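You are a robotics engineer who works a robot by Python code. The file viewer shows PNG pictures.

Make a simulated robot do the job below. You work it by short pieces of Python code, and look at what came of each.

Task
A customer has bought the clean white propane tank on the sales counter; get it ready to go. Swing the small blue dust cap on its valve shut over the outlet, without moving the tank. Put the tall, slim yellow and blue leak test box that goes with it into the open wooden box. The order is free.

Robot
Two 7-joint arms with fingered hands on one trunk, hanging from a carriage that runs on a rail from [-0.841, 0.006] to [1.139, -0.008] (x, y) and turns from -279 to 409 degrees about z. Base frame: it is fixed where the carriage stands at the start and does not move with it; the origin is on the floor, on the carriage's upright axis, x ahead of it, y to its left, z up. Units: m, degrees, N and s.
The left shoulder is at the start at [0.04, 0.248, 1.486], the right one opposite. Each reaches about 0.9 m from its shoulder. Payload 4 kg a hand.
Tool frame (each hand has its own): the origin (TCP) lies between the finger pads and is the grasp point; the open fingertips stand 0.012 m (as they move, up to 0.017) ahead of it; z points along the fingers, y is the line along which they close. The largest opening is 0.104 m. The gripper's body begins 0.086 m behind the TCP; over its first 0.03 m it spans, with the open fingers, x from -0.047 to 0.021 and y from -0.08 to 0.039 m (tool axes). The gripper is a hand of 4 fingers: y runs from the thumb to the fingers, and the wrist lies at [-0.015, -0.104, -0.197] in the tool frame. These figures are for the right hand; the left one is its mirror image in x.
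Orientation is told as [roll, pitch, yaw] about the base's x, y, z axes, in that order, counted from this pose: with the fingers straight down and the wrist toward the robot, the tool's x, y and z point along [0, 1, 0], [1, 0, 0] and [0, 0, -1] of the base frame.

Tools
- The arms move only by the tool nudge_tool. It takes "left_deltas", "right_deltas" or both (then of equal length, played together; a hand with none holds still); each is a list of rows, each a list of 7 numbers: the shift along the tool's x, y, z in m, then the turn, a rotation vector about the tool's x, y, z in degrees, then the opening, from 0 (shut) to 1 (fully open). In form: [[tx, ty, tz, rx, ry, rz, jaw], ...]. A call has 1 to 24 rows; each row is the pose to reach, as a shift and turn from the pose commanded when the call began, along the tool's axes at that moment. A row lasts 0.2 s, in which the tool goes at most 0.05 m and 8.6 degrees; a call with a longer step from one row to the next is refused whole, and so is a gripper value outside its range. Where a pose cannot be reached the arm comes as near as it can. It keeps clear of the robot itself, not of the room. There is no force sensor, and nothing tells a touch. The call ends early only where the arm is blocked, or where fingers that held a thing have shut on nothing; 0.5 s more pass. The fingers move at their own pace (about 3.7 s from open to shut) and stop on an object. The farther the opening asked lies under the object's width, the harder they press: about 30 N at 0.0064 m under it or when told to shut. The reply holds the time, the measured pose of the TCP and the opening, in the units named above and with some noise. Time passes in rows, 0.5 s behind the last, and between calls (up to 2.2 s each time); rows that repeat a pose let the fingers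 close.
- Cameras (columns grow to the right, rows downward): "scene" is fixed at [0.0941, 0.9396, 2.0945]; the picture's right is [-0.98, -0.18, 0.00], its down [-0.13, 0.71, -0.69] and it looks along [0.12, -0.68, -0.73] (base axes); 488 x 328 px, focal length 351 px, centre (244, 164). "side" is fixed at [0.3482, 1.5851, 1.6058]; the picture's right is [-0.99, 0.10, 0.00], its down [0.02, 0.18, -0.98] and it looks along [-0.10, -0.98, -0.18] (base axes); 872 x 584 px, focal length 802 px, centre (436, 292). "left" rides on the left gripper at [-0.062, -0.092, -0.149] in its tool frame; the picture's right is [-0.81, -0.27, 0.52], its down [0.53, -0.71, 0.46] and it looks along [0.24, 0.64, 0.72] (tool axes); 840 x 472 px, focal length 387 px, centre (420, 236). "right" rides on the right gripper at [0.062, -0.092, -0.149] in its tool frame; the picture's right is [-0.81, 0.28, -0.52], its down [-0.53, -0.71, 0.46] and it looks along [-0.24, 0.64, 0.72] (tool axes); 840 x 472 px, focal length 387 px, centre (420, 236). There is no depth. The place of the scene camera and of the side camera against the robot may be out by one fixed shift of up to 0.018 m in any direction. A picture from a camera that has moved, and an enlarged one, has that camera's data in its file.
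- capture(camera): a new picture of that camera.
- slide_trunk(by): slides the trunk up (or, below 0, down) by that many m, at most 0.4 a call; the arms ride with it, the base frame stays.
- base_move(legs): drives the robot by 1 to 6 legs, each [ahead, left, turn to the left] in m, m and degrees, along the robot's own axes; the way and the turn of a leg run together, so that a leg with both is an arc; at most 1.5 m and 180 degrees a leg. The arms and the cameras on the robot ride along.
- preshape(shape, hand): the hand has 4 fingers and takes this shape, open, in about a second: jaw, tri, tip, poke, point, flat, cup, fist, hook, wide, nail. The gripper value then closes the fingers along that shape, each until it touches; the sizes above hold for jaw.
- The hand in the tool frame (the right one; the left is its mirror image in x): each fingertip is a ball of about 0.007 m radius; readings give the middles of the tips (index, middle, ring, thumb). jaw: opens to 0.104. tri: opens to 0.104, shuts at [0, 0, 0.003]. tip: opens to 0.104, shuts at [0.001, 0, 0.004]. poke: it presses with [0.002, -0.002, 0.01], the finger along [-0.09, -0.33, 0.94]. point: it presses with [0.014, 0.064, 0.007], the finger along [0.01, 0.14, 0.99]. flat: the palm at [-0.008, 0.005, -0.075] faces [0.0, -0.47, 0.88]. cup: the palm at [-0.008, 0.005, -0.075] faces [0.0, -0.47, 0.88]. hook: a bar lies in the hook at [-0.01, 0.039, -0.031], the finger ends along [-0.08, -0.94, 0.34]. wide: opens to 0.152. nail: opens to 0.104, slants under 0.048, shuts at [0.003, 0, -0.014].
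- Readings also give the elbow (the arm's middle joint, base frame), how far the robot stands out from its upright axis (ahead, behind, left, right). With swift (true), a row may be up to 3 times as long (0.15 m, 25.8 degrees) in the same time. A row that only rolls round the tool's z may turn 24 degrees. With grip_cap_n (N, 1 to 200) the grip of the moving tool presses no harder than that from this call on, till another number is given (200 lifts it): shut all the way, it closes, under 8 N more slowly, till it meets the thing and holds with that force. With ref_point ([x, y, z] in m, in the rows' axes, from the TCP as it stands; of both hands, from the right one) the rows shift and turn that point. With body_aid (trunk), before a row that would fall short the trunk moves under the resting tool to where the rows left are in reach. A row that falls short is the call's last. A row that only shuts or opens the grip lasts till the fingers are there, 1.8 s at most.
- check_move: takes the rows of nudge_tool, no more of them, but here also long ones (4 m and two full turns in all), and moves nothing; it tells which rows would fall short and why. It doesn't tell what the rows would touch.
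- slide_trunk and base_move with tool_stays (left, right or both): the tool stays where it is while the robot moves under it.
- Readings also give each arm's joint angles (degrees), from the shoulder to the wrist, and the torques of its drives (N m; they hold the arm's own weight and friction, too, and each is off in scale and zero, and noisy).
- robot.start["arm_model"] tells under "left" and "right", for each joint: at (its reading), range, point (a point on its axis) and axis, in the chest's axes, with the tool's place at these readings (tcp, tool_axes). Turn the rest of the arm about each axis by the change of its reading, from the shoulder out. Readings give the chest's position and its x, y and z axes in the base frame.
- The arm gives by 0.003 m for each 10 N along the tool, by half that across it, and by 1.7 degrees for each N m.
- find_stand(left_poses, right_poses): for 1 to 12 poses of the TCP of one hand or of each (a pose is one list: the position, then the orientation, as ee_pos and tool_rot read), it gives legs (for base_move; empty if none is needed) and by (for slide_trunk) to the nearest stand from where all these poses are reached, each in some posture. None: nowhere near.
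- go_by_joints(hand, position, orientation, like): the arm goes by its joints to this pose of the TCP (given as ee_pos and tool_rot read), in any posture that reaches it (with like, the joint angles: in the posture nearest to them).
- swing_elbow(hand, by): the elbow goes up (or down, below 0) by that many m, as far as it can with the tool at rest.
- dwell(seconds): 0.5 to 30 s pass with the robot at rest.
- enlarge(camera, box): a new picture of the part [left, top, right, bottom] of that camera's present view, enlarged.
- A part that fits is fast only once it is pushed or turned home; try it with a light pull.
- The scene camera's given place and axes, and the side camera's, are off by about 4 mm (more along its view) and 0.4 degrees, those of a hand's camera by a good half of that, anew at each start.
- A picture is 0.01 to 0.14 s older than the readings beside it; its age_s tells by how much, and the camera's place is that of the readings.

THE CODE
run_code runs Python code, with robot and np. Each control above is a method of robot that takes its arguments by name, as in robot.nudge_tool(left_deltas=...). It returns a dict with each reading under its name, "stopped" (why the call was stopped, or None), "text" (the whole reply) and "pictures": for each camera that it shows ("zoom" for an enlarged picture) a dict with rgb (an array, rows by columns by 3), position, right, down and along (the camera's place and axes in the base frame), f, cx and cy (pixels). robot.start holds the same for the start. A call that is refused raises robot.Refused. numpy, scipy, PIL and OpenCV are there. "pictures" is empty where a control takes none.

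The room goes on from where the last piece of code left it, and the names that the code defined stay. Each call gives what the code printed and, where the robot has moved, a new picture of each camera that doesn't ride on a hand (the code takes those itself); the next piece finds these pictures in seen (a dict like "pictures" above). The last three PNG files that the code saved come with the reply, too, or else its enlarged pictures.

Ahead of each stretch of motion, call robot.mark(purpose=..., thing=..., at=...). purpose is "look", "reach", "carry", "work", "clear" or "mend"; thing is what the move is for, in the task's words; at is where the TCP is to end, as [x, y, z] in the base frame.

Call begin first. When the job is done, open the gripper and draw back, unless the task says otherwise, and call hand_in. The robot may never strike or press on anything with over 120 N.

Request:
begin()

```text
The code runs in /workdir/runs/start0.
clock: 0.0
left_ee_pos: [0.3752, 0.4555, 1.622]
left_tool_rot: [0.0, 0.0, 0.0]
left_gripper_width: 0.1036
left_shape: jaw
left_fingertips: [[-0.0066, 0.0579, 0.0028], [0.0116, 0.0594, 0.0041], [0.0276, 0.0597, -0.0001], [0.0001, -0.0585, 0.0018]]
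left_joint angles: [93.2, 79.1, -32.2, 104.7, 90.2, -115.2, 22.5]
left_joint torques: [10.7, -1.09, 3.43, -1.37, -0.14, 0.64, 0.05]
left_elbow: [0.117, 0.5636, 1.514]
right_ee_pos: [0.5276, 0.0568, 1.6183]
right_tool_rot: [-0.1, 0.0, 0.0]
right_gripper_width: 0.1037
right_shape: jaw
right_fingertips: [[0.0056, 0.0577, 0.0033], [-0.0113, 0.0585, 0.0037], [-0.0284, 0.059, -0.0005], [0.0004, -0.0594, 0.0014]]
right_joint angles: [122.8, 7.0, -78.7, 72.1, -97.3, 99.0, -115.9]
right_joint torques: [16.9, 3.04, 6.51, -2.29, -0.62, -0.32, 0.12]
right_elbow: [0.3086, -0.2558, 1.669]
trunk travel left (down, up): [-0.608, 0.155]
robot x, y, heading: [-0.0009, 0.0008, -0.0]
stands out: [0.603, 0.094, 0.634, 0.331]
chest position: [-0.0003, 0.0008, 1.4858]
chest axes: [[1.0, 0.0, 0.0], [0.0, 1.0, 0.0], [0.0, 0.0, 1.0]]
at 0 s; pictures: scene, side
```

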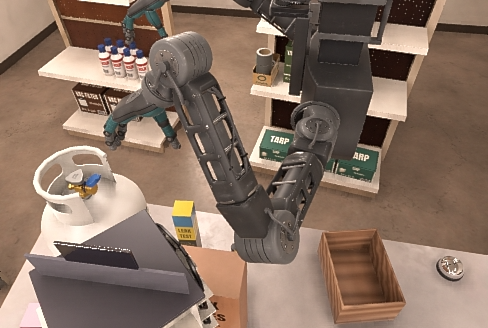

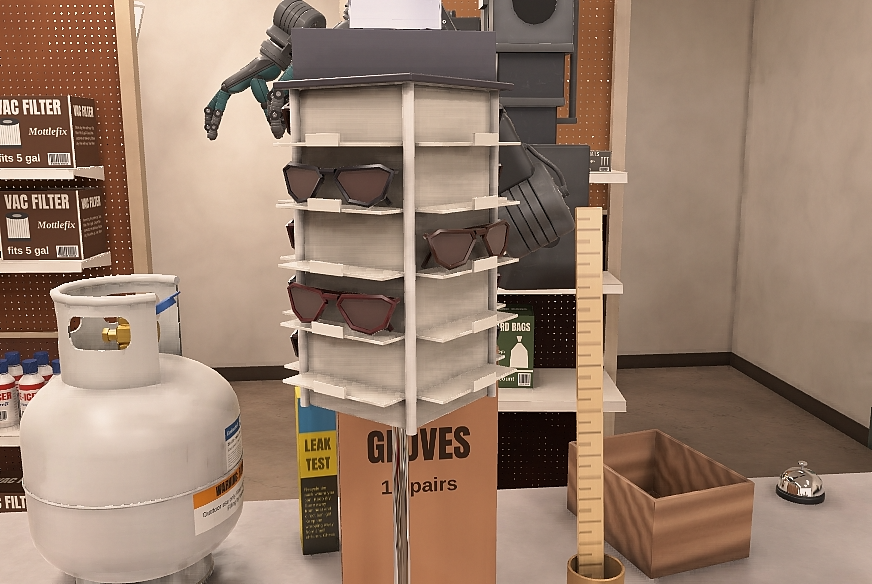

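```python
from PIL import Image
import json
print(robot.start.keys())
print(robot.start['arm_model'])
for c,p in robot.start['pictures'].items():
    print(c,{k:v for k,v in p.items() if k!='rgb'})
def save(p,name,scale=1):
    im=Image.fromarray(np.asarray(p['rgb']).astype(np.uint8))
    if scale!=1: im=im.resize((int(im.width*scale),int(im.height*scale)),Image.LANCZOS)
    im.save(name)
P={}
for c in ['left','right']:
    r=robot.capture(camera=c)
    P[c+'0']=r['pictures'][c]
    print(c,{k:v for k,v in P[c+'0'].items() if k!='rgb'})
    save(P[c+'0'],c+'0.png')
P['scene0']=robot.start['pictures']['scene'];P['side0']=robot.start['pictures']['side']
save(P['scene0'],'scene0.png',2)
```

```text
dict_keys(['stopped', 'text', 'clock', 'left_ee_pos', 'left_tool_rot', 'left_gripper_width', 'left_shape', 'left_fingertips', 'left_joint angles', 'left_joint torques', 'left_elbow', 'right_ee_pos', 'right_tool_rot', 'right_gripper_width', 'right_shape', 'right_fingertips', 'right_joint angles', 'right_joint torques', 'right_elbow', 'trunk travel left (down, up)', 'robot x, y, heading', 'stands out', 'chest position', 'chest axes', 'pictures', 'arm_model'])
{'left': {'at': [93.24, 79.11, -32.24, 104.7, 90.18, -115.17, 22.52], 'range': [[-66.0, 170.0], [-23.0, 147.0], [-147.0, 147.0], [2.0, 144.0], [-164.0, 164.0], [-115.0, 115.0], [-172.0, 172.0]], 'point': [[0.04, 0.1765, 0.0], [0.04, 0.2483, 0.0], [0.0584, 0.3439, 0.0011], [0.1158, 0.5638, 0.0304], [0.1715, 0.5532, 0.1323], [0.2699, 0.4704, 0.3337], [0.303, 0.4704, 0.2898]], 'axis': [[0.0, -1.0, 0.0], [-0.0565, 0.0, 0.9984], [-0.1887, -0.982, -0.0107], [0.8594, -0.1598, -0.4857], [-0.4118, 0.3467, -0.8427], [-0.3058, -0.9237, -0.2306], [-0.6018, -0.0002, 0.7986]], 'slides': [False, False, False, False, False, False, False], 'tcp':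 [0.3744, 0.4554, 0.1365], 'tool_axes': [[-0.0002, 1.0, 0.0001], [1.0, 0.0002, 0.0], [0.0, 0.0001, -1.0]]}, 'right': {'at': [122.84, 6.99, -78.7, 72.11, -97.32, 98.96, -115.85], 'range': [[-66.0, 170.0], [-23.0, 147.0], [-147.0, 147.0], [2.0, 144.0], [-164.0, 164.0], [-115.0, 115.0], [-172.0, 172.0]], 'point': [[0.04, -0.1765, 0.0], [0.04, -0.2483, 0.0], [0.1212, -0.2601, 0.0524], [0.3104, -0.2578, 0.1817], [0.363, -0.1706, 0.2385], [0.4229, 0.0419, 0.3302], [0.456, 0.0419, 0.2863]], 'axis': [[0.0, -1.0, 0.0], [0.5423, 0.0, -0.8402], [0.8339, -0.1216, 0.5383], [-0.5518, -0.1945, 0.8109], [0.2504, 0.8889, 0.3836], [-0.7187, 0.4361, -0.5416], [0.6018, 0.0, -0.7986]], 'slides': [False, False, False, False, False, False, False], 'tcp': [0.5273, 0.0569, 0.1329], 'tool_axes': [[0.0001, 1.0, 0.0], [1.0, -0.0001, 0.0], [0.0, 0.0, -1.0]]}}
scene {'position': array([0.0941, 0.9396, 2.0945]), 'right': array([-0.9841, -0.1776,  0.    ]), 'down': array([-0.1288,  0.7139, -0.6883]), 'along': array([ 0.1222, -0.6774, -0.7254]), 'f': 351.4, 'cx': 244.0, 'cy': 164.0, 'age_s': 0.079}
right {'position': array([0.4356, 0.1196, 1.7666]), 'right': array([ 0.2756, -0.8105,  0.5169]), 'down': array([-0.7137, -0.5327, -0.4548]), 'along': array([ 0.6439, -0.2436, -0.7253]), 'f': 386.7, 'cx': 420.0, 'cy': 236.0, 'age_s': 0.018}
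left {'position': array([0.2814, 0.3943, 1.7701]), 'right': array([-0.2739, -0.8109, -0.5172]), 'down': array([-0.7143,  0.5316, -0.4552]), 'along': array([ 0.6441,  0.2447, -0.7248]), 'f': 386.7, 'cx': 420.0, 'cy': 236.0, 'age_s': 0.032}
side {'position': array([0.3482, 1.5851, 1.6058]), 'right': array([-0.9946,  0.1033,  0.    ]), 'down': array([ 0.019 ,  0.1834, -0.9829]), 'along': array([-0.1015, -0.9776, -0.1844]), 'f': 802.3, 'cx': 436.0, 'cy': 292.0, 'age_s': 0.115}
left {'position': array([0.2814, 0.3943, 1.7701]), 'right': array([-0.2739, -0.8109, -0.5172]), 'down': array([-0.7143,  0.5316, -0.4552]), 'along': array([ 0.6441,  0.2447, -0.7248]), 'f': 386.7, 'cx': 420.0, 'cy': 236.0, 'age_s': 0.032}
right {'position': array([0.4356, 0.1196, 1.7666]), 'right': array([ 0.2756, -0.8105,  0.5169]), 'down': array([-0.7137, -0.5327, -0.4548]), 'along': array([ 0.6439, -0.2436, -0.7253]), 'f': 386.7, 'cx': 420.0, 'cy': 236.0, 'age_s': 0.018}
at 0 s; pictures: left0.png, right0.png, scene0.png
```

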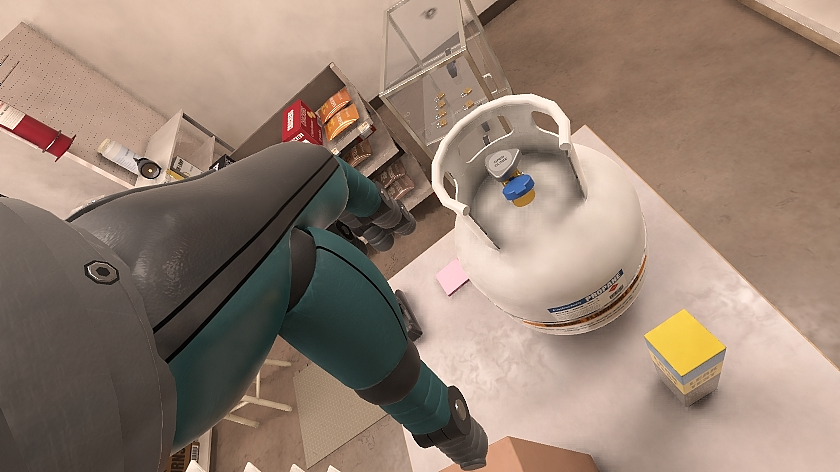

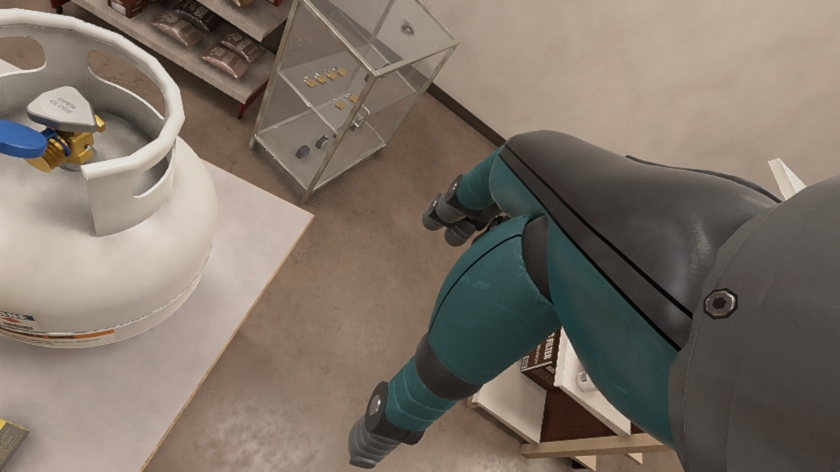

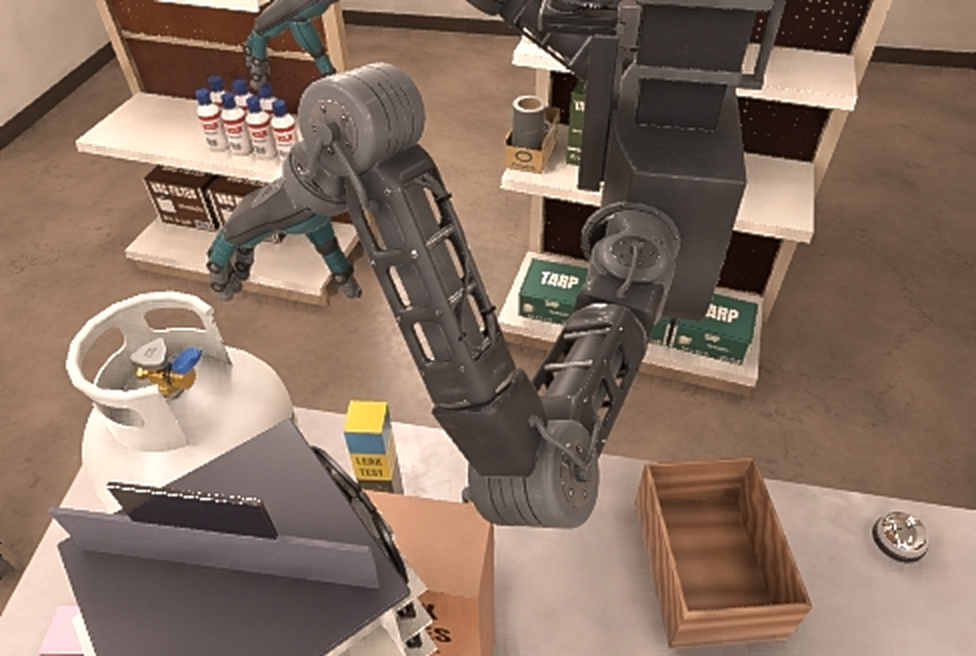

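```python
def zoom(cam,box,name):
    r=robot.enlarge(camera=cam,box=box)
    p=r['pictures']['zoom']; P[name]=p; save(p,name+'.png')
    print(name,p['rgb'].shape,{k:v for k,v in p.items() if k!='rgb'})
    return p
zoom('left',[460,135,570,220],'zl')
zoom('right',[0,70,140,190],'zr')
zoom('scene',[55,160,115,205],'zs')
```

```text
zl (472, 840, 3) {'position': array([0.2814, 0.3943, 1.7701]), 'right': array([-0.2739, -0.8109, -0.5172]), 'down': array([-0.7143,  0.5316, -0.4552]), 'along': array([ 0.6441,  0.2447, -0.7248]), 'f': 2147.5, 'cx': -107.5, 'cy': 560.8, 'age_s': 0.032}
zr (472, 840, 3) {'position': array([0.4356, 0.1196, 1.7666]), 'right': array([ 0.2756, -0.8105,  0.5169]), 'down': array([-0.7137, -0.5327, -0.4548]), 'along': array([ 0.6439, -0.2436, -0.7253]), 'f': 1521.2, 'cx': 1652.0, 'cy': 652.9, 'age_s': 0.018}
zs (328, 488, 3) {'position': array([0.0941, 0.9396, 2.0945]), 'right': array([-0.9841, -0.1776,  0.    ]), 'down': array([-0.1288,  0.7139, -0.6883]), 'along': array([ 0.1222, -0.6774, -0.7254]), 'f': 2561.5, 'cx': 1402.9, 'cy': 29.2, 'age_s': 0.079}
at 0 s; pictures: zl.png, zr.png, zs.png
```

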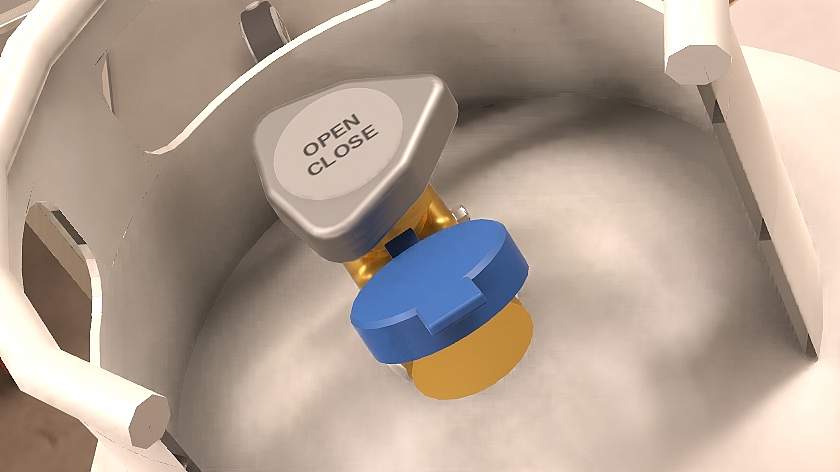

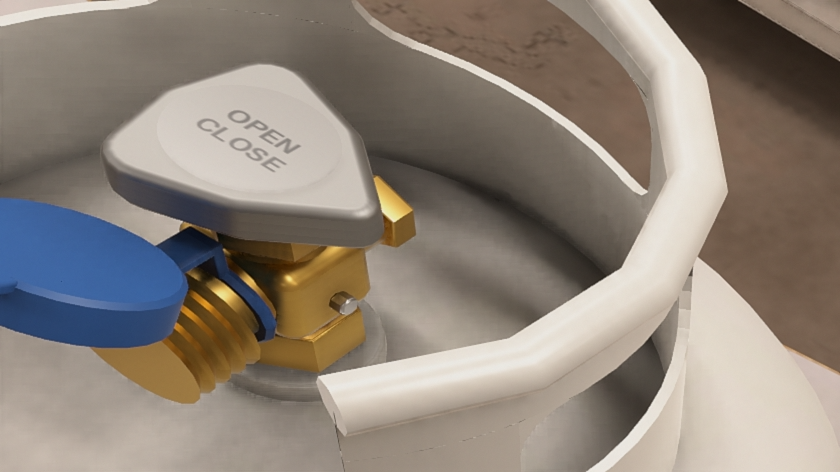

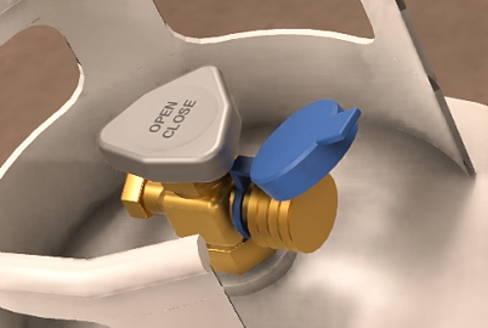

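```python
zoom('side',[85,265,205,365],'zd')
zoom('right',[0,105,80,175],'zr2')
zoom('left',[490,165,550,215],'zl2')
```

```text
zd (584, 872, 3) {'position': array([0.3482, 1.5851, 1.6058]), 'right': array([-0.9946,  0.1033,  0.    ]), 'down': array([ 0.019 ,  0.1834, -0.9829]), 'along': array([-0.1015, -0.9776, -0.1844]), 'f': 4685.2, 'cx': 2135.4, 'cy': 157.7, 'age_s': 0.115}
zr2 (472, 840, 3) {'position': array([0.4356, 0.1196, 1.7666]), 'right': array([ 0.2756, -0.8105,  0.5169]), 'down': array([-0.7137, -0.5327, -0.4548]), 'along': array([ 0.6439, -0.2436, -0.7253]), 'f': 2607.7, 'cx': 2832.0, 'cy': 883.3, 'age_s': 0.018}
zl2 (472, 840, 3) {'position': array([0.2814, 0.3943, 1.7701]), 'right': array([-0.2739, -0.8109, -0.5172]), 'down': array([-0.7143,  0.5316, -0.4552]), 'along': array([ 0.6441,  0.2447, -0.7248]), 'f': 3650.8, 'cx': -524.0, 'cy': 670.2, 'age_s': 0.032}
at 0 s; pictures: zd.png, zr2.png, zl2.png
```

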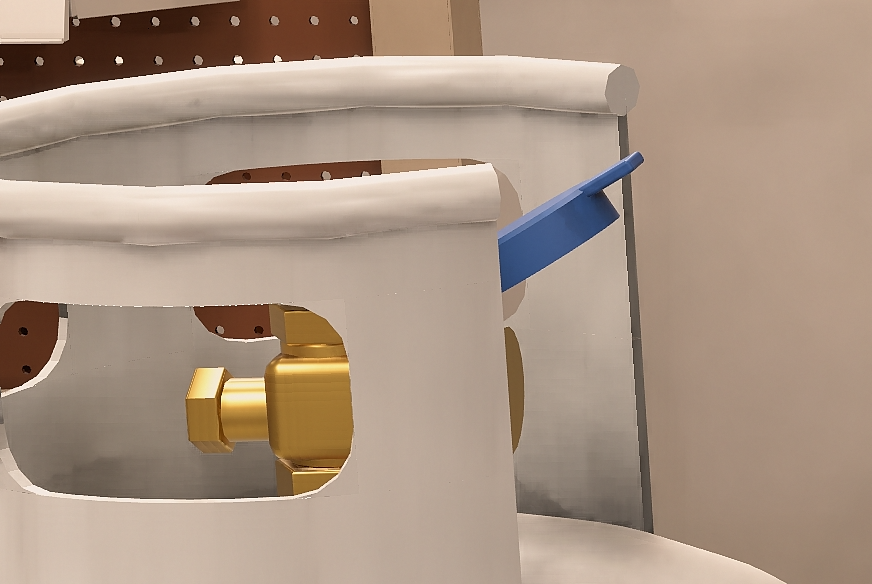

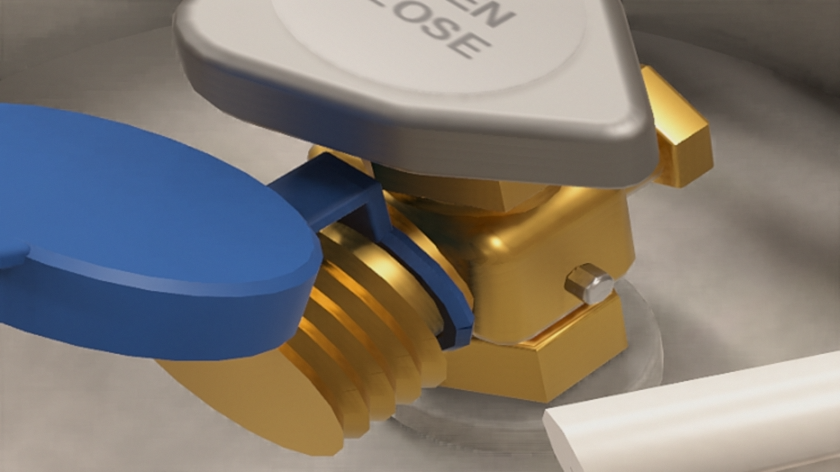

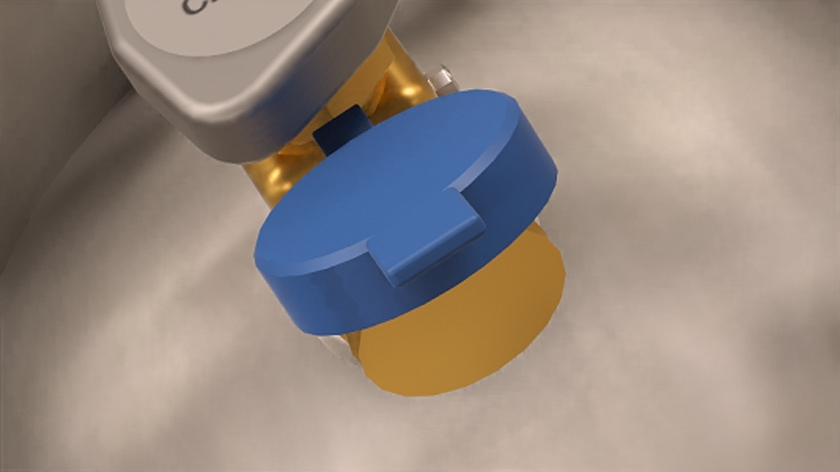

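```python
def ray(p,u,v):
    d=np.array(p['along'])+np.array(p['right'])*(u-p['cx'])/p['f']+np.array(p['down'])*(v-p['cy'])/p['f']
    return np.array(p['position'],float),d/np.linalg.norm(d)
def proj(p,X):
    d=np.array(X)-p['position']; z=d@p['along']
    return np.stack([p['cx']+p['f']*(d@p['right'])/z,p['cy']+p['f']*(d@p['down'])/z],-1)
def tri(obs,name=''):
    A=np.zeros((3,3));b=np.zeros(3);R=[]
    for n,u,v in obs:
        o,d=ray(P[n],u,v);M=np.eye(3)-np.outer(d,d);A+=M;b+=M@o;R.append((o,M))
    X=np.linalg.solve(A,b)
    print(name,X.round(4),'res mm',[round(1000*np.linalg.norm(M@(X-o)),1) for o,M in R])
    return X
def onz(n,u,v,z):
    o,d=ray(P[n],u,v);return o+d*(z-o[2])/d[2]
np.set_printoptions(suppress=True,precision=4)
tri([('zl2',440,256),('zd',640,157),('zs',352,126)],'tab')
tri([('zl2',314,133),('zr2',327,152)],'strapL')
tri([('zl2',358,104),('zr2',381,183)],'strapR')
tri([('zl2',446,76),('zr2',598,289)],'screw')
tri([('zl',337,143),('zr',249,138)],'wheel')
tri([('zl',337,143),('zr',249,138),('zs',172,122)],'wheel')
tri([('zl',698,63),('zr',332,405)],'collarR')
tri([('zl',698,63),('zr',332,405),('zd',622,90)],'collarR')
tri([('zl',150,421),('zs',205,255),('zd',497,192)],'collarL')
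zoom('left',[620,290,750,420],'zlb')
zoom('scene',[155,190,215,255],'zsb')
zoom('side',[270,370,380,570],'zdb')
```

```text
tab [0.5985 0.383  1.3798] res mm [np.float64(3.6), np.float64(9.4), np.float64(8.1)]
strapL [0.659  0.3837 1.3437] res mm [np.float64(0.5), np.float64(0.5)]
strapR [0.659  0.3761 1.3436] res mm [np.float64(0.5), np.float64(0.5)]
screw [0.6766 0.3613 1.3169] res mm [np.float64(0.1), np.float64(0.1)]
wheel [0.6757 0.38   1.3671] res mm [np.float64(0.4), np.float64(0.4)]
wheel [0.6775 0.3822 1.361 ] res mm [np.float64(3.6), np.float64(2.5), np.float64(5.0)]
collarR [0.6153 0.3082 1.3865] res mm [np.float64(0.4), np.float64(0.4)]
collarR [0.6187 0.3085 1.3878] res mm [np.float64(3.8), np.float64(3.2), np.float64(7.0)]
collarL [0.6176 0.4544 1.3855] res mm [np.float64(3.1), np.float64(7.4), np.float64(8.6)]
zlb (472, 840, 3) {'position': array([0.2814, 0.3943, 1.7701]), 'right': array([-0.2739, -0.8109, -0.5172]), 'down': array([-0.7143,  0.5316, -0.4552]), 'along': array([ 0.6441,  0.2447, -0.7248]), 'f': 1404.2, 'cx': -542.2, 'cy': -196.1, 'age_s': 0.032}
zsb (328, 488, 3) {'position': array([0.0941, 0.9396, 2.0945]), 'right': array([-0.9841, -0.1776,  0.    ]), 'down': array([-0.1288,  0.7139, -0.6883]), 'along': array([ 0.1222, -0.6774, -0.7254]), 'f': 1773.3, 'cx': 541.7, 'cy': -131.2, 'age_s': 0.079}
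zdb (584, 872, 3) {'position': array([0.3482, 1.5851, 1.6058]), 'right': array([-0.9946,  0.1033,  0.    ]), 'down': array([ 0.019 ,  0.1834, -0.9829]), 'along': array([-0.1015, -0.9776, -0.1844]), 'f': 2342.6, 'cx': 760.1, 'cy': -227.8, 'age_s': 0.115}
at 0 s; pictures: zlb.png, zsb.png, zdb.png
```

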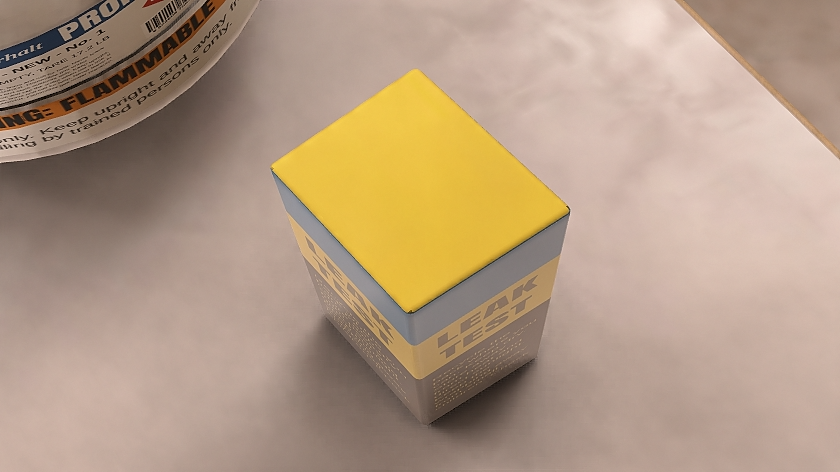

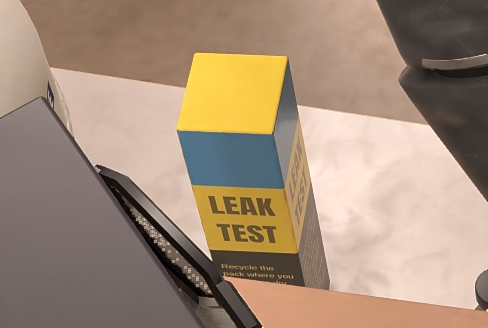

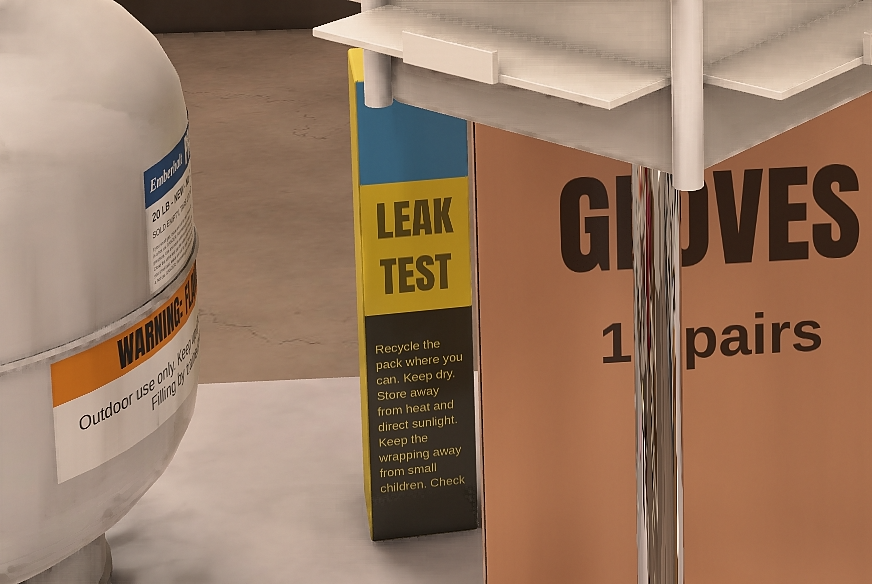

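```python
zoom('scene',[300,215,430,328],'zsw')
zoom('side',[550,410,780,584],'zdw')
zoom('scene',[150,220,290,328],'zsc')
```

```text
zsw (328, 488, 3) {'position': array([0.0941, 0.9396, 2.0945]), 'right': array([-0.9841, -0.1776,  0.    ]), 'down': array([-0.1288,  0.7139, -0.6883]), 'along': array([ 0.1222, -0.6774, -0.7254]), 'f': 1020.1, 'cx': -107.2, 'cy': -148.0, 'age_s': 0.079}
zdw (584, 872, 3) {'position': array([0.3482, 1.5851, 1.6058]), 'right': array([-0.9946,  0.1033,  0.    ]), 'down': array([ 0.019 ,  0.1834, -0.9829]), 'along': array([-0.1015, -0.9776, -0.1844]), 'f': 2692.7, 'cx': -332.6, 'cy': -396.0, 'age_s': 0.115}
zsc (328, 488, 3) {'position': array([0.0941, 0.9396, 2.0945]), 'right': array([-0.9841, -0.1776,  0.    ]), 'down': array([-0.1288,  0.7139, -0.6883]), 'along': array([ 0.1222, -0.6774, -0.7254]), 'f': 1067.3, 'cx': 316.9, 'cy': -170.1, 'age_s': 0.079}
at 0 s; pictures: zsw.png, zdw.png, zsc.png
```

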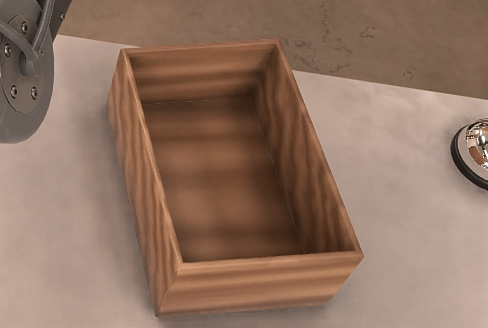

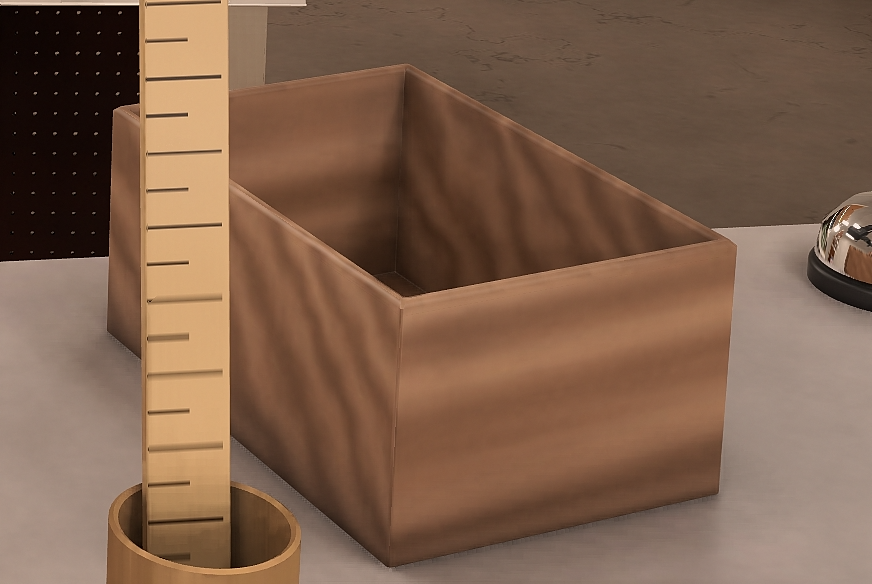

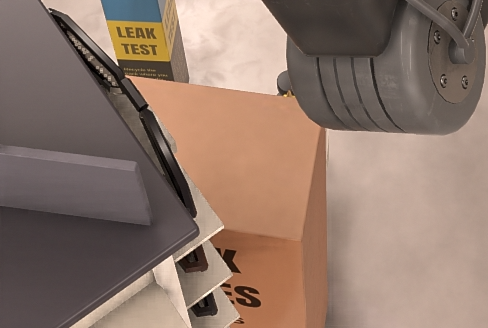

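```python
from scipy.optimize import least_squares
from scipy.spatial.transform import Rotation as Rot
camof={'left0':'L','zl':'L','zl2':'L','zlb':'L','right0':'R','zr':'R','zr2':'R','scene0':'S','zs':'S','zsb':'S','zsw':'S','zsc':'S','side0':'D','zd':'D','zdb':'D','zdw':'D'}
OBS={
'tab':[('zl2',440,256),('zd',640,157),('zs',352,126)],
'strapL':[('zl2',314,133),('zr2',327,152)],
'strapR':[('zl2',358,104),('zr2',381,183)],
'screw':[('zl2',446,76),('zr2',598,289)],
'wheel':[('zl',337,143),('zr',249,138),('zs',172,122)],
'collarR':[('zl',698,63),('zr',332,405),('zd',622,90)],
'collarL':[('zl',150,421),('zs',205,255),('zd',497,192)],
'collarRb':[('zl',818,358),('zd',652,533),('zs',474,176)],
'A':[('zlb',416,68),('zsb',193,54),('zdb',349,48)],
'B':[('zlb',570,208),('zsb',288,56)],
'C':[('zlb',411,313),('zsb',273,134)],
'D':[('zlb',271,167),('zsb',177,129),('zdb',356,82)],
'Cb':[('zlb',427,425),('zdb',478,529)],
'Db':[('zlb',328,319),('zdb',372,541)],
'W1':[('zsw',122,49),('zdw',114,108)],
'W2':[('zsw',279,38),('zdw',407,64)],
'W3':[('zsw',364,255),('zdw',737,243)],
'W4':[('zsw',179,268),('zdw',401,304)],
'W4b':[('zsw',157,317),('zdw',390,567)],
'W3b':[('zsw',325,305),('zdw',718,493)],
'W1b':[('zsw',106,105),('zdw',107,332)],
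}
names=list(OBS)
X0=np.array([tri(OBS[n],n) for n in names])
def corr(p,dp,dr):
    R=Rot.from_rotvec(dr).as_matrix();q=dict(p)
    q['position']=p['position']+dp
    for k in['right','down','along']:q[k]=R@p[k]
    return q
def unpack(x):
    c={};sh=x[24:27]
    for i,k in enumerate('LRSD'):
        c[k]=(x[6*i:6*i+3]+(sh if k in 'SD' else 0),x[6*i+3:6*i+6])
    return c,x[27:].reshape(-1,3)
def res(x):
    c,X=unpack(x);r=[]
    for n,Xi in zip(names,X):
        for pn,u,v in OBS[n]:
            q=corr(P[pn],*c[camof[pn]]);o,d=ray(q,u,v)
            e=(Xi-o)-d*((Xi-o)@d); r+=list(e/0.0008)
    for i,k in enumerate('LRSD'):
        sp,sr=(0.002,0.2) if k in 'LR' else (0.004,0.35)
        r+=list(x[6*i:6*i+3]/sp)+list(x[6*i+3:6*i+6]/np.radians(sr))
    r+=list(x[24:27]/0.009)
    g=dict(zip(names,X))
    for a,b in [('A','B'),('B','C'),('C','D'),('W1','W2'),('W2','W3'),('W3','W4'),('Cb','Db'),('Cb','W4b'),('W4b','W3b'),('W1b','W4b'),('collarL','collarR')]:
        r.append((g[a][2]-g[b][2])/0.001)
    for a,b in [('C','Cb'),('D','Db'),('W4','W4b'),('W3','W3b'),('W1','W1b')]:
        r+=list((g[a][:2]-g[b][:2])/0.001)
    return np.array(r)
s=least_squares(res,np.r_[np.zeros(27),X0.ravel()],loss='soft_l1')
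C,X=unpack(s.x);G=dict(zip(names,X))
print(s.cost)
for k in C:print(k,C[k][0],np.degrees(C[k][1]))
for n in names:print(n,G[n])
```

```text
tab [0.5985 0.383  1.3798] res mm [np.float64(3.6), np.float64(9.4), np.float64(8.1)]
strapL [0.659  0.3837 1.3437] res mm [np.float64(0.5), np.float64(0.5)]
strapR [0.659  0.3761 1.3436] res mm [np.float64(0.5), np.float64(0.5)]
screw [0.6766 0.3613 1.3169] res mm [np.float64(0.1), np.float64(0.1)]
wheel [0.6775 0.3822 1.361 ] res mm [np.float64(3.6), np.float64(2.5), np.float64(5.0)]
collarR [0.6187 0.3085 1.3878] res mm [np.float64(3.8), np.float64(3.2), np.float64(7.0)]
collarL [0.6176 0.4544 1.3855] res mm [np.float64(3.1), np.float64(7.4), np.float64(8.6)]
collarRb [0.6163 0.3101 1.2626] res mm [np.float64(3.3), np.float64(9.5), np.float64(8.5)]
A [0.4403 0.2961 1.203 ] res mm [np.float64(3.8), np.float64(9.4), np.float64(9.4)]
B [0.3821 0.2798 1.1808] res mm [np.float64(2.5), np.float64(2.5)]
C [0.3741 0.3402 1.1808] res mm [np.float64(2.0), np.float64(2.0)]
D [0.4325 0.3535 1.2018] res mm [np.float64(3.1), np.float64(8.9), np.float64(9.3)]
Cb [0.3764 0.3421 0.935 ] res mm [np.float64(4.4), np.float64(4.4)]
Db [0.4339 0.3508 0.9351] res mm [np.float64(6.2), np.float64(6.2)]
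W1 [-0.0434  0.2449  1.0708] res mm [np.float64(10.7), np.float64(10.7)]
W2 [-0.2248  0.1978  1.0722] res mm [np.float64(10.7), np.float64(10.7)]
W3 [-0.2895  0.4472  1.0731] res mm [np.float64(9.5), np.float64(9.5)]
W4 [-0.107   0.493   1.0717] res mm [np.float64(9.3), np.float64(9.3)]
W4b [-0.1084  0.4952  0.9434] res mm [np.float64(10.1), np.float64(10.1)]
W3b [-0.2884  0.4508  0.9462] res mm [np.float64(10.0), np.float64(10.0)]
W1b [-0.044   0.2442  0.9411] res mm [np.float64(11.0), np.float64(11.0)]
11.048848999282306
L [0.0001 0.     0.0002] [-0.0111 -0.0887 -0.0275]
R [-0.0001  0.0002 -0.0001] [ 0.0172 -0.0107  0.0217]
S [-0.     -0.0073 -0.0039] [-0.2984 -0.3967  0.1565]
D [-0.0013 -0.0046 -0.0047] [ 0.0011 -0.0289 -0.3351]
tab [0.5961 0.3801 1.3822]
strapL [0.6583 0.3833 1.3455]
strapR [0.6584 0.3757 1.3454]
screw [0.676  0.361  1.3189]
wheel [0.675  0.3798 1.3685]
collarR [0.6149 0.3081 1.3879]
collarL [0.615  0.4511 1.3879]
collarRb [0.6143 0.3073 1.2653]
A [0.4396 0.2929 1.2043]
B [0.3811 0.2844 1.2041]
C [0.3733 0.3426 1.2037]
D [0.4317 0.3505 1.2036]
Cb [0.3731 0.3423 0.9335]
Db [0.4311 0.3506 0.9338]
W1 [-0.045   0.2307  1.063 ]
W2 [-0.2279  0.183   1.0632]
W3 [-0.2923  0.4351  1.0634]
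W4 [-0.1087  0.4811  1.0634]
W4b [-0.1095  0.4818  0.9334]
W3b [-0.2921  0.4358  0.9336]
W1b [-0.045   0.2304  0.9331]
at 0 s; pictures: none, as the robot has not moved
```

```python
P0=dict(P)
for n in camof: P[n]=corr(P0[n],*C[camof[n]])
def onplane(n,u,v,p0,nrm):
    o,d=ray(P[n],u,v);return o+d*((np.array(p0)-o)@nrm)/(d@nrm)
# outlet face
out_pts=[('zl2',540,224),('zl2',556,248),('zl2',565,273),('zl2',560,303),('zl2',538,338),('zl2',502,370),('zl2',460,391),('zl2',420,396),('zl2',385,390),('zl2',364,370),('zl2',358,345),
('zr2',160,362),('zr2',196,398),('zr2',243,430),('zr2',290,451),('zr2',330,455),('zr2',343,435),('zr2',330,402),('zr2',300,366),('zd',524,395),('zd',518,440),('zd',515,340)]
def f(x):
    return [np.linalg.norm(onplane(n,u,v,x[:3],np.array([1,0,0.]))-x[:3])-x[3] for n,u,v in out_pts if n!='zd']
s=least_squares(f,[0.635,0.38,1.32,0.016]);print('outlet',s.x,np.abs(s.fun).max())
OUT=s.x
# cap lower rim (near side)
low=[('zl2',300,329),('zl2',330,335),('zl2',375,325),('zl2',430,303),('zl2',490,262),('zl2',535,219),('zl2',557,178),
('zr2',0,322),('zr2',70,344),('zr2',140,357),('zr2',210,360),('zr2',265,351),('zr2',298,328),('zd',619,214),('zd',560,256),('zd',505,290)]
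top=[('zl2',258,255),('zl2',275,207),('zl2',330,157),('zl2',390,118),('zl2',450,94),('zl2',495,90),('zl2',519,108),('zl2',500,152),('zl2',330,268),('zl2',280,279),
('zr2',0,102),('zr2',100,114),('zr2',200,149),('zr2',280,197),('zr2',320,250),('zr2',295,285),('zr2',230,297),('zr2',140,292),('zr2',60,277)]
def f(x):
    c=x[:3];a=x[3];nrm=np.array([np.sin(a),0,np.cos(a)])
    r=[np.linalg.norm(onplane(n,u,v,c,nrm)-c)-x[4] for n,u,v in top]
    c2=c-nrm*x[5]
    r+=[np.linalg.norm(onplane(n,u,v,c2,nrm)-c2)-x[4] for n,u,v in low if n!='zd']
    return r
s=least_squares(f,[0.62,0.38,1.365,0.5,0.022,0.01]);print('cap',s.x,np.degrees(s.x[3]),np.abs(s.fun).max())
CAP=s.x
ny=np.array([0,1.,0])
for n,u,v in [('zd',640,157),('zd',619,214),('zd',602,188),('zd',498,240),('zd',502,291),('zd',524,392)]:
    print(n,u,v,onplane(n,u,v,[0,0.3797,0],ny))
for n,u,v in [('zr2',381,183),('zr2',312,226),('zr2',316,233),('zr2',386,232)]:
    print(n,u,v,onplane(n,u,v,[0,0.3757,0],ny))
for n,u,v in [('zs',232,170),('zs',250,172),('zs',252,180)]:
    print(n,u,v,onplane(n,u,v,[0,0.3835,0],ny))
zoom('scene',[75,168,105,195],'zs2');camof['zs2']='S';P0['zs2']=P['zs2'];P['zs2']=corr(P0['zs2'],*C['S'])
```

```text
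outlet [0.6326 0.3795 1.3218 0.0168] 0.001212269325151014
cap [0.6256 0.3798 1.3656 0.4911 0.0209 0.0103] 28.137263470492144 0.0011677358731752643
zd 640 157 [0.5963 0.3797 1.3825]
zd 619 214 [0.6023 0.3797 1.3679]
zd 602 188 [0.6061 0.3797 1.3747]
zd 498 240 [0.6325 0.3797 1.3619]
zd 502 291 [0.6323 0.3797 1.3487]
zd 524 392 [0.6286 0.3797 1.3222]
zr2 381 183 [0.6584 0.3757 1.3456]
zr2 312 226 [0.647  0.3757 1.3454]
zr2 316 233 [0.6473 0.3757 1.3436]
zr2 386 232 [0.6573 0.3757 1.3351]
zs 232 170 [0.6551 0.3835 1.3484]
zs 250 172 [0.6475 0.3835 1.3488]
zs 252 180 [0.6484 0.3835 1.3439]
zs2 (328, 488, 3) {'position': array([0.0941, 0.9396, 2.0945]), 'right': array([-0.9841, -0.1776,  0.    ]), 'down': array([-0.1288,  0.7139, -0.6883]), 'along': array([ 0.1222, -0.6774, -0.7254]), 'f': 4269.1, 'cx': 2114.8, 'cy': -48.6, 'age_s': 0.079}
at 0 s; pictures: zs2.png
```

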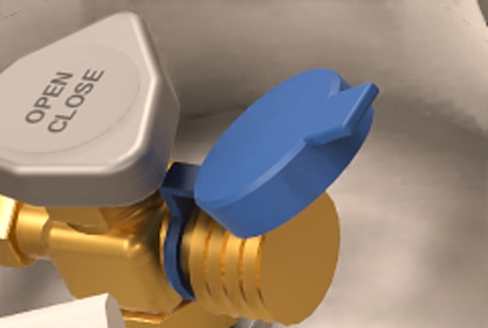

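```python
zoom('left',[400,380,660,472],'zlc');camof['zlc']='L';P['zlc']=corr(P['zlc'],*C['L'])
zoom('scene',[0,190,250,328],'zsr');camof['zsr']='S';P['zsr']=corr(P['zsr'],*C['S'])
zoom('side',[250,0,650,280],'zdr');camof['zdr']='D';P['zdr']=corr(P['zdr'],*C['D'])
```

```text
zlc (472, 840, 3) {'position': array([0.2814, 0.3943, 1.7701]), 'right': array([-0.2739, -0.8109, -0.5172]), 'down': array([-0.7143,  0.5316, -0.4552]), 'along': array([ 0.6441,  0.2447, -0.7248]), 'f': 1249.5, 'cx': 64.6, 'cy': -290.5, 'age_s': 0.032}
zsr (328, 488, 3) {'position': array([0.0941, 0.9396, 2.0945]), 'right': array([-0.9841, -0.1776,  0.    ]), 'down': array([-0.1288,  0.7139, -0.6883]), 'along': array([ 0.1222, -0.6774, -0.7254]), 'f': 686.0, 'cx': 476.3, 'cy': 7.9, 'age_s': 0.079}
zdr (584, 872, 3) {'position': array([0.3482, 1.5851, 1.6058]), 'right': array([-0.9946,  0.1033,  0.    ]), 'down': array([ 0.019 ,  0.1834, -0.9829]), 'along': array([-0.1015, -0.9776, -0.1844]), 'f': 1673.3, 'cx': 406.8, 'cy': 609.0, 'age_s': 0.115}
at 0 s; pictures: zlc.png, zsr.png, zdr.png
```

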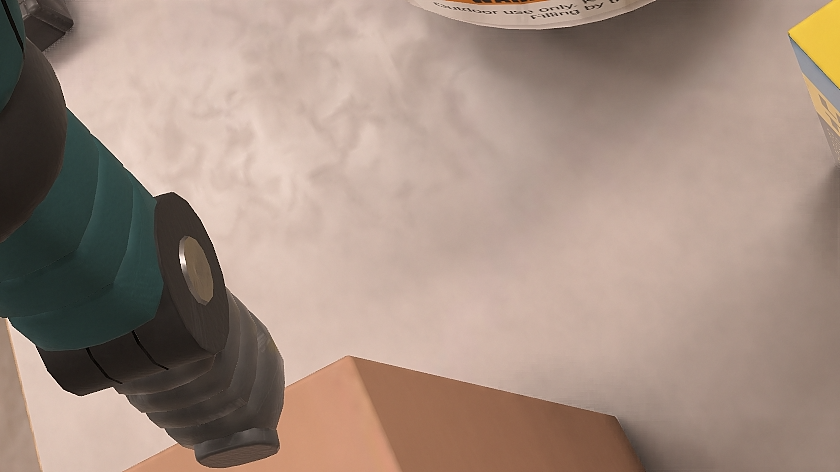

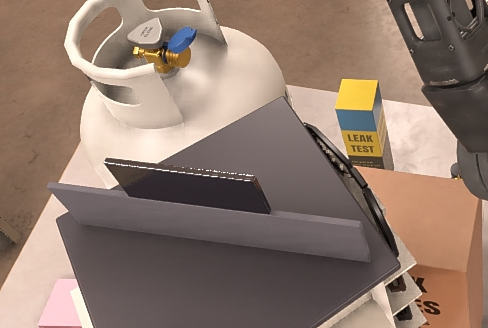

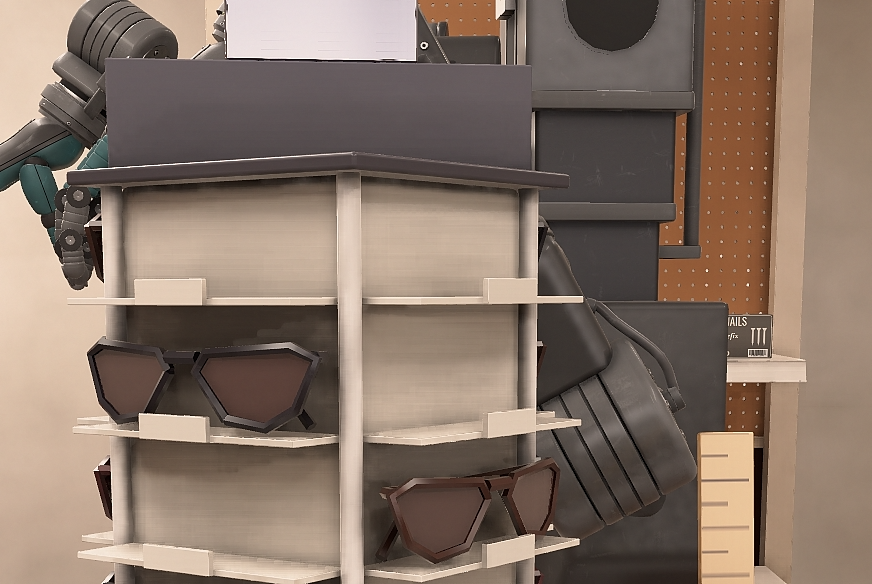

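```python
r1=tri([('zsr',57,219),('zdr',68,172)],'rack +x corner')
r2=tri([('zsr',400,266),('zdr',568,176)],'rack -x corner')
print('rack -y corner',onz('zsr',284,97,r1[2]), 'rack +y',onz('zdr',353,152,r1[2]))
tri([('zsr',48,184),('zdr',106,59)],'sign +x');tri([('zsr',360,221),('zdr',531,66)],'sign -x')
cb=onz('zlc',614,416,0.9335);print('carton base',cb)
o,d=ray(P['zlc'],350,355);t=(cb[1]-o[1])/d[1];print('carton top',o+t*d, o+d*(cb[0]-o[0])/d[0])
for z in [1.25,1.28,1.3,1.33]:
    print(z,onz('zlc',350,355,z),onz('zsc',302,241,z),onz('zsc',325,128,z),onz('zsc',200,85,z))
for y in [0.7,0.8,0.9,1.0]:
    print('yard',onplane('side0',589,208,[0,y,0],ny),onplane('side0',596,570,[0,y,0],ny))
print('counter',onz('left0',585,125,.9335),onz('left0',840,371,.9335),onz('left0',412,470,.9335),onz('left0',388,281,.9335))
print('bell',tri([('scene0',450,267),('side0',801,487)]))
AM=robot.start['arm_model']
def fk(q,side='left',chest=None,full=False):
    m=AM[side];R=np.eye(3);t=np.zeros(3);pts=[]
    for i in range(7):
        p=np.array(m['point'][i]);a=np.array(m['axis'][i]);a=a/np.linalg.norm(a)
        pts.append(R@p+t)
        Ri=Rot.from_rotvec(a*np.radians(q[i]-m['at'][i])).as_matrix()
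        t=t+R@(p-Ri@p);R=R@Ri
    tcp=R@np.array(m['tcp'])+t;Rt=R@np.array(m['tool_axes']).T
    c=np.array(chest if chest is not None else [0,0,0])
    return (tcp+c,Rt,np.array(pts)+c) if full else (tcp+c,Rt)
R0=np.array([[0,1,0],[1,0,0],[0,0,-1.]]).T
def rpy2R(rpy): return Rot.from_euler('xyz',rpy,degrees=True).as_matrix()@R0
def R2rpy(R): return Rot.from_matrix(R@R0.T).as_euler('xyz',degrees=True)
print(fk(robot.start['left_joint angles'],chest=robot.start['chest position'],full=True))
```

```text
rack +x corner [0.4159 0.7684 1.6573] res mm [np.float64(0.1), np.float64(0.1)]
rack -x corner [0.1783 0.7587 1.6577] res mm [np.float64(0.1), np.float64(0.1)]
rack -y corner [0.302  0.6443 1.6573] rack +y [0.2929 0.8912 1.6573]
sign +x [0.3972 0.7675 1.7081] res mm [np.float64(0.5), np.float64(0.5)]
sign -x [0.1978 0.7573 1.709 ] res mm [np.float64(1.0), np.float64(1.0)]
carton base [0.3658 0.5247 0.9335]
carton top [0.3653 0.5247 1.3493] [0.3658 0.5255 1.3468]
1.25 [0.385  0.5555 1.25  ] [0.1743 0.5878 1.25  ] [0.1735 0.4876 1.25  ] [0.2902 0.4661 1.25  ]
1.28 [0.3791 0.5462 1.28  ] [0.1714 0.6001 1.28  ] [0.1707 0.5035 1.28  ] [0.2832 0.4828 1.28  ]
1.3 [0.3751 0.54   1.3   ] [0.1695 0.6083 1.3   ] [0.1688 0.514  1.3   ] [0.2785 0.4939 1.3   ]
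1.33 [0.3691 0.5307 1.33  ] [0.1667 0.6206 1.33  ] [0.1659 0.5299 1.33  ] [0.2715 0.5105 1.33  ]
yard [0.0772 0.7    1.5274] [0.0525 0.7    1.0825]
yard [0.1078 0.8    1.5357] [0.0859 0.8    1.1414]
yard [0.1384 0.9    1.5441] [0.1193 0.9    1.2003]
yard [0.1691 1.     1.5525] [0.1528 1.     1.2592]
counter [1.0359 0.1327 0.9335] [0.339  0.1333 0.9335] [0.4671 0.8874 0.9335] [0.9483 0.8198 0.9335]
 [-0.5042  0.2212  0.949 ] res mm [np.float64(2.1), np.float64(2.1)]
bell [-0.5042  0.2212  0.949 ]
(array([0.374 , 0.4562, 1.6222]), array([[ 0.0004,  1.    , -0.0006],
       [ 1.    , -0.0004,  0.0002],
       [ 0.0002, -0.0006, -1.    ]]), array([[0.0397, 0.1773, 1.4858],
       [0.0397, 0.2491, 1.4858],
       [0.0581, 0.3447, 1.4869],
       [0.1156, 0.5646, 1.5162],
       [0.1713, 0.554 , 1.6181],
       [0.2696, 0.4712, 1.8195],
       [0.3027, 0.4712, 1.7755]]))
at 0 s; pictures: none, as the robot has not moved
```

```python
rng=np.array(AM['left']['range'])
def ik_family(pos,R,chest,n=60,seed=0):
    rs=np.random.RandomState(seed);out=[]
    for i in range(n):
        q0=rng[:,0]+rs.rand(7)*(rng[:,1]-rng[:,0])
        def f(q):
            p,Rt=fk(q,chest=chest);return np.r_[(p-pos)*5,Rot.from_matrix(Rt@R.T).as_rotvec()]
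        s=least_squares(f,q0,bounds=(rng[:,0],rng[:,1]),max_nfev=60)
        if s.cost<1e-6: out.append(s.x)
    return out
def show(pos,R,chest,n=30):
    o=ik_family(np.array(pos),R,chest,n)
    o=[q for q in o if q[5]<0 or True]
    o.sort(key=lambda q:fk(q,chest=chest,full=True)[2][3][2])
    for q in o: print(q.round(0),'elbow',fk(q,chest=chest,full=True)[2][3].round(3))
tipL=np.array([-0.014,0.063,0.0])
Rc=rpy2R([0,-30,0]);ch=[0,0,1.486]
print('cap end');show(np.array([0.621,0.38,1.316])-Rc@tipL,Rc,ch)
print('box');show([0.406,0.31,1.17],rpy2R([0,0,8]),ch)
print('box lifted');show([0.406,0.31,1.34],rpy2R([0,0,8]),ch)
cur_p=np.array(robot.start['left_ee_pos']);cur_R=rpy2R(robot.start['left_tool_rot'])
def row(p,R,jaw,p0=None,R0_=None):
    p0=cur_p if p0 is None else p0;Ra=cur_R if R0_ is None else R0_
    return [float(v) for v in np.r_[Ra.T@(np.array(p)-p0),Rot.from_matrix(Ra.T@R).as_rotvec(degrees=True),jaw]]
r=robot.check_move(left_deltas=[row(np.array([0.617,0.38,1.40])-Rc@tipL,Rc,1),row(np.array([0.621,0.38,1.316])-Rc@tipL,Rc,1),row([0.406,0.31,1.34],rpy2R([0,0,8]),1),row([0.406,0.31,1.17],rpy2R([0,0,8]),1)])
print(r)
```

```text
cap end
[  15.   -0.   28.  122. -158.   74.  156.] elbow [0.148 0.262 1.179]
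[  9.  12.  22. 122.  27. -69. -13.] elbow [0.118 0.326 1.179]
[ 30. -22.  44. 122.  12. -81. -48.] elbow [0.214 0.149 1.229]
[ -6.  64.   5. 122.  30. -44.  40.] elbow [0.056 0.541 1.343]
[  6.  88. -19. 122.  18. -34.  73.] elbow [0.071 0.572 1.467]
[  32.   89.  -45.  122. -163.   34. -105.] elbow [0.073 0.572 1.474]
[  75.   89.  -89.  122. -163.   34. -104.] elbow [0.074 0.572 1.478]
[ 100.   89. -114.  122.   16.  -34.   76.] elbow [0.074 0.572 1.479]
[121. -23. 135. 122. 154.  70.  53.] elbow [0.315 0.143 1.626]
[-24. 128.  -8. 122. 163.  34. -38.] elbow [0.147 0.507 1.652]
[-24. 129.  -9. 122. 163.  34. -37.] elbow [0.15  0.504 1.655]
[-24. 129.  -9. 122. 163.  34. -37.] elbow [0.15  0.504 1.656]
[132. -10. 146. 122. 150.  63.  39.] elbow [0.298 0.207 1.681]
[132. -10. 147. 122. 150.  63.  38.] elbow [0.296 0.211 1.684]
box
[-11.  11.  10. 139.  10. -93.   8.] elbow [0.009 0.316 1.169]
[-15.  64.  -3. 139.  29. -75.  55.] elbow [0.034 0.539 1.34 ]
[ -9.  77. -12. 139.  32. -69.  66.] elbow [0.057 0.563 1.403]
[ 11.  85. -35. 139.  33. -64.  73.] elbow [0.074 0.57  1.444]
[  12.   85.  -35.  139. -147.   64. -107.] elbow [0.074 0.57  1.445]
[ 34.  86. -58. 139.  33. -63.  75.] elbow [0.08  0.57  1.457]
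[  50.   87.  -74.  139. -147.   63. -104.] elbow [0.082 0.571 1.462]
[  55.   87.  -80.  139. -147.   63. -103.] elbow [0.083 0.571 1.463]
[ -64.   95.   39.  139. -147.   60. -100.] elbow [0.092 0.57  1.485]
[-50.  97.  24. 139.  33. -59.  83.] elbow [0.099 0.568 1.499]
box lifted
[  15.   59.    4.  143.   53. -104.   48.] elbow [0.111 0.527 1.332]
[  -7.   89.   18.  143. -114.   79. -117.] elbow [0.07  0.573 1.489]
[-36.  90.  47. 143.  66. -79.  63.] elbow [0.069 0.573 1.491]
[  93.   90.  -82.  143. -114.   79. -117.] elbow [0.069 0.573 1.492]
[  78.   90.  -67.  143. -114.   79. -117.] elbow [0.069 0.573 1.492]
[ 51.  90. -40. 143.  66. -79.  63.] elbow [0.069 0.573 1.493]
[  8. 117.  -4. 143.  74. -55.  72.] elbow [0.049 0.538 1.635]
[  4. 146.  -7. 143.  79. -28.  82.] elbow [0.051 0.433 1.754]
[  4. 147.  -7. 143.  79. -28.  82.] elbow [0.051 0.428 1.757]
[   4.  147.   -7.  143. -101.   28.  -98.] elbow [0.051 0.428 1.757]
{'stopped': None, 'text': 'every row is in reach\nleft fingertips at the last pose, as now bent (base frame): [[0.463, 0.312, 1.167], [0.462, 0.329, 1.166], [0.461, 0.346, 1.17], [0.347, 0.302, 1.168]]', 'every row is in reach': '', 'left fingertips at the last pose, as now bent (base frame)': [[0.463, 0.312, 1.167], [0.462, 0.329, 1.166], [0.461, 0.346, 1.17], [0.347, 0.302, 1.168]], 'pictures': {}}
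at 0 s; pictures: scene, side
```

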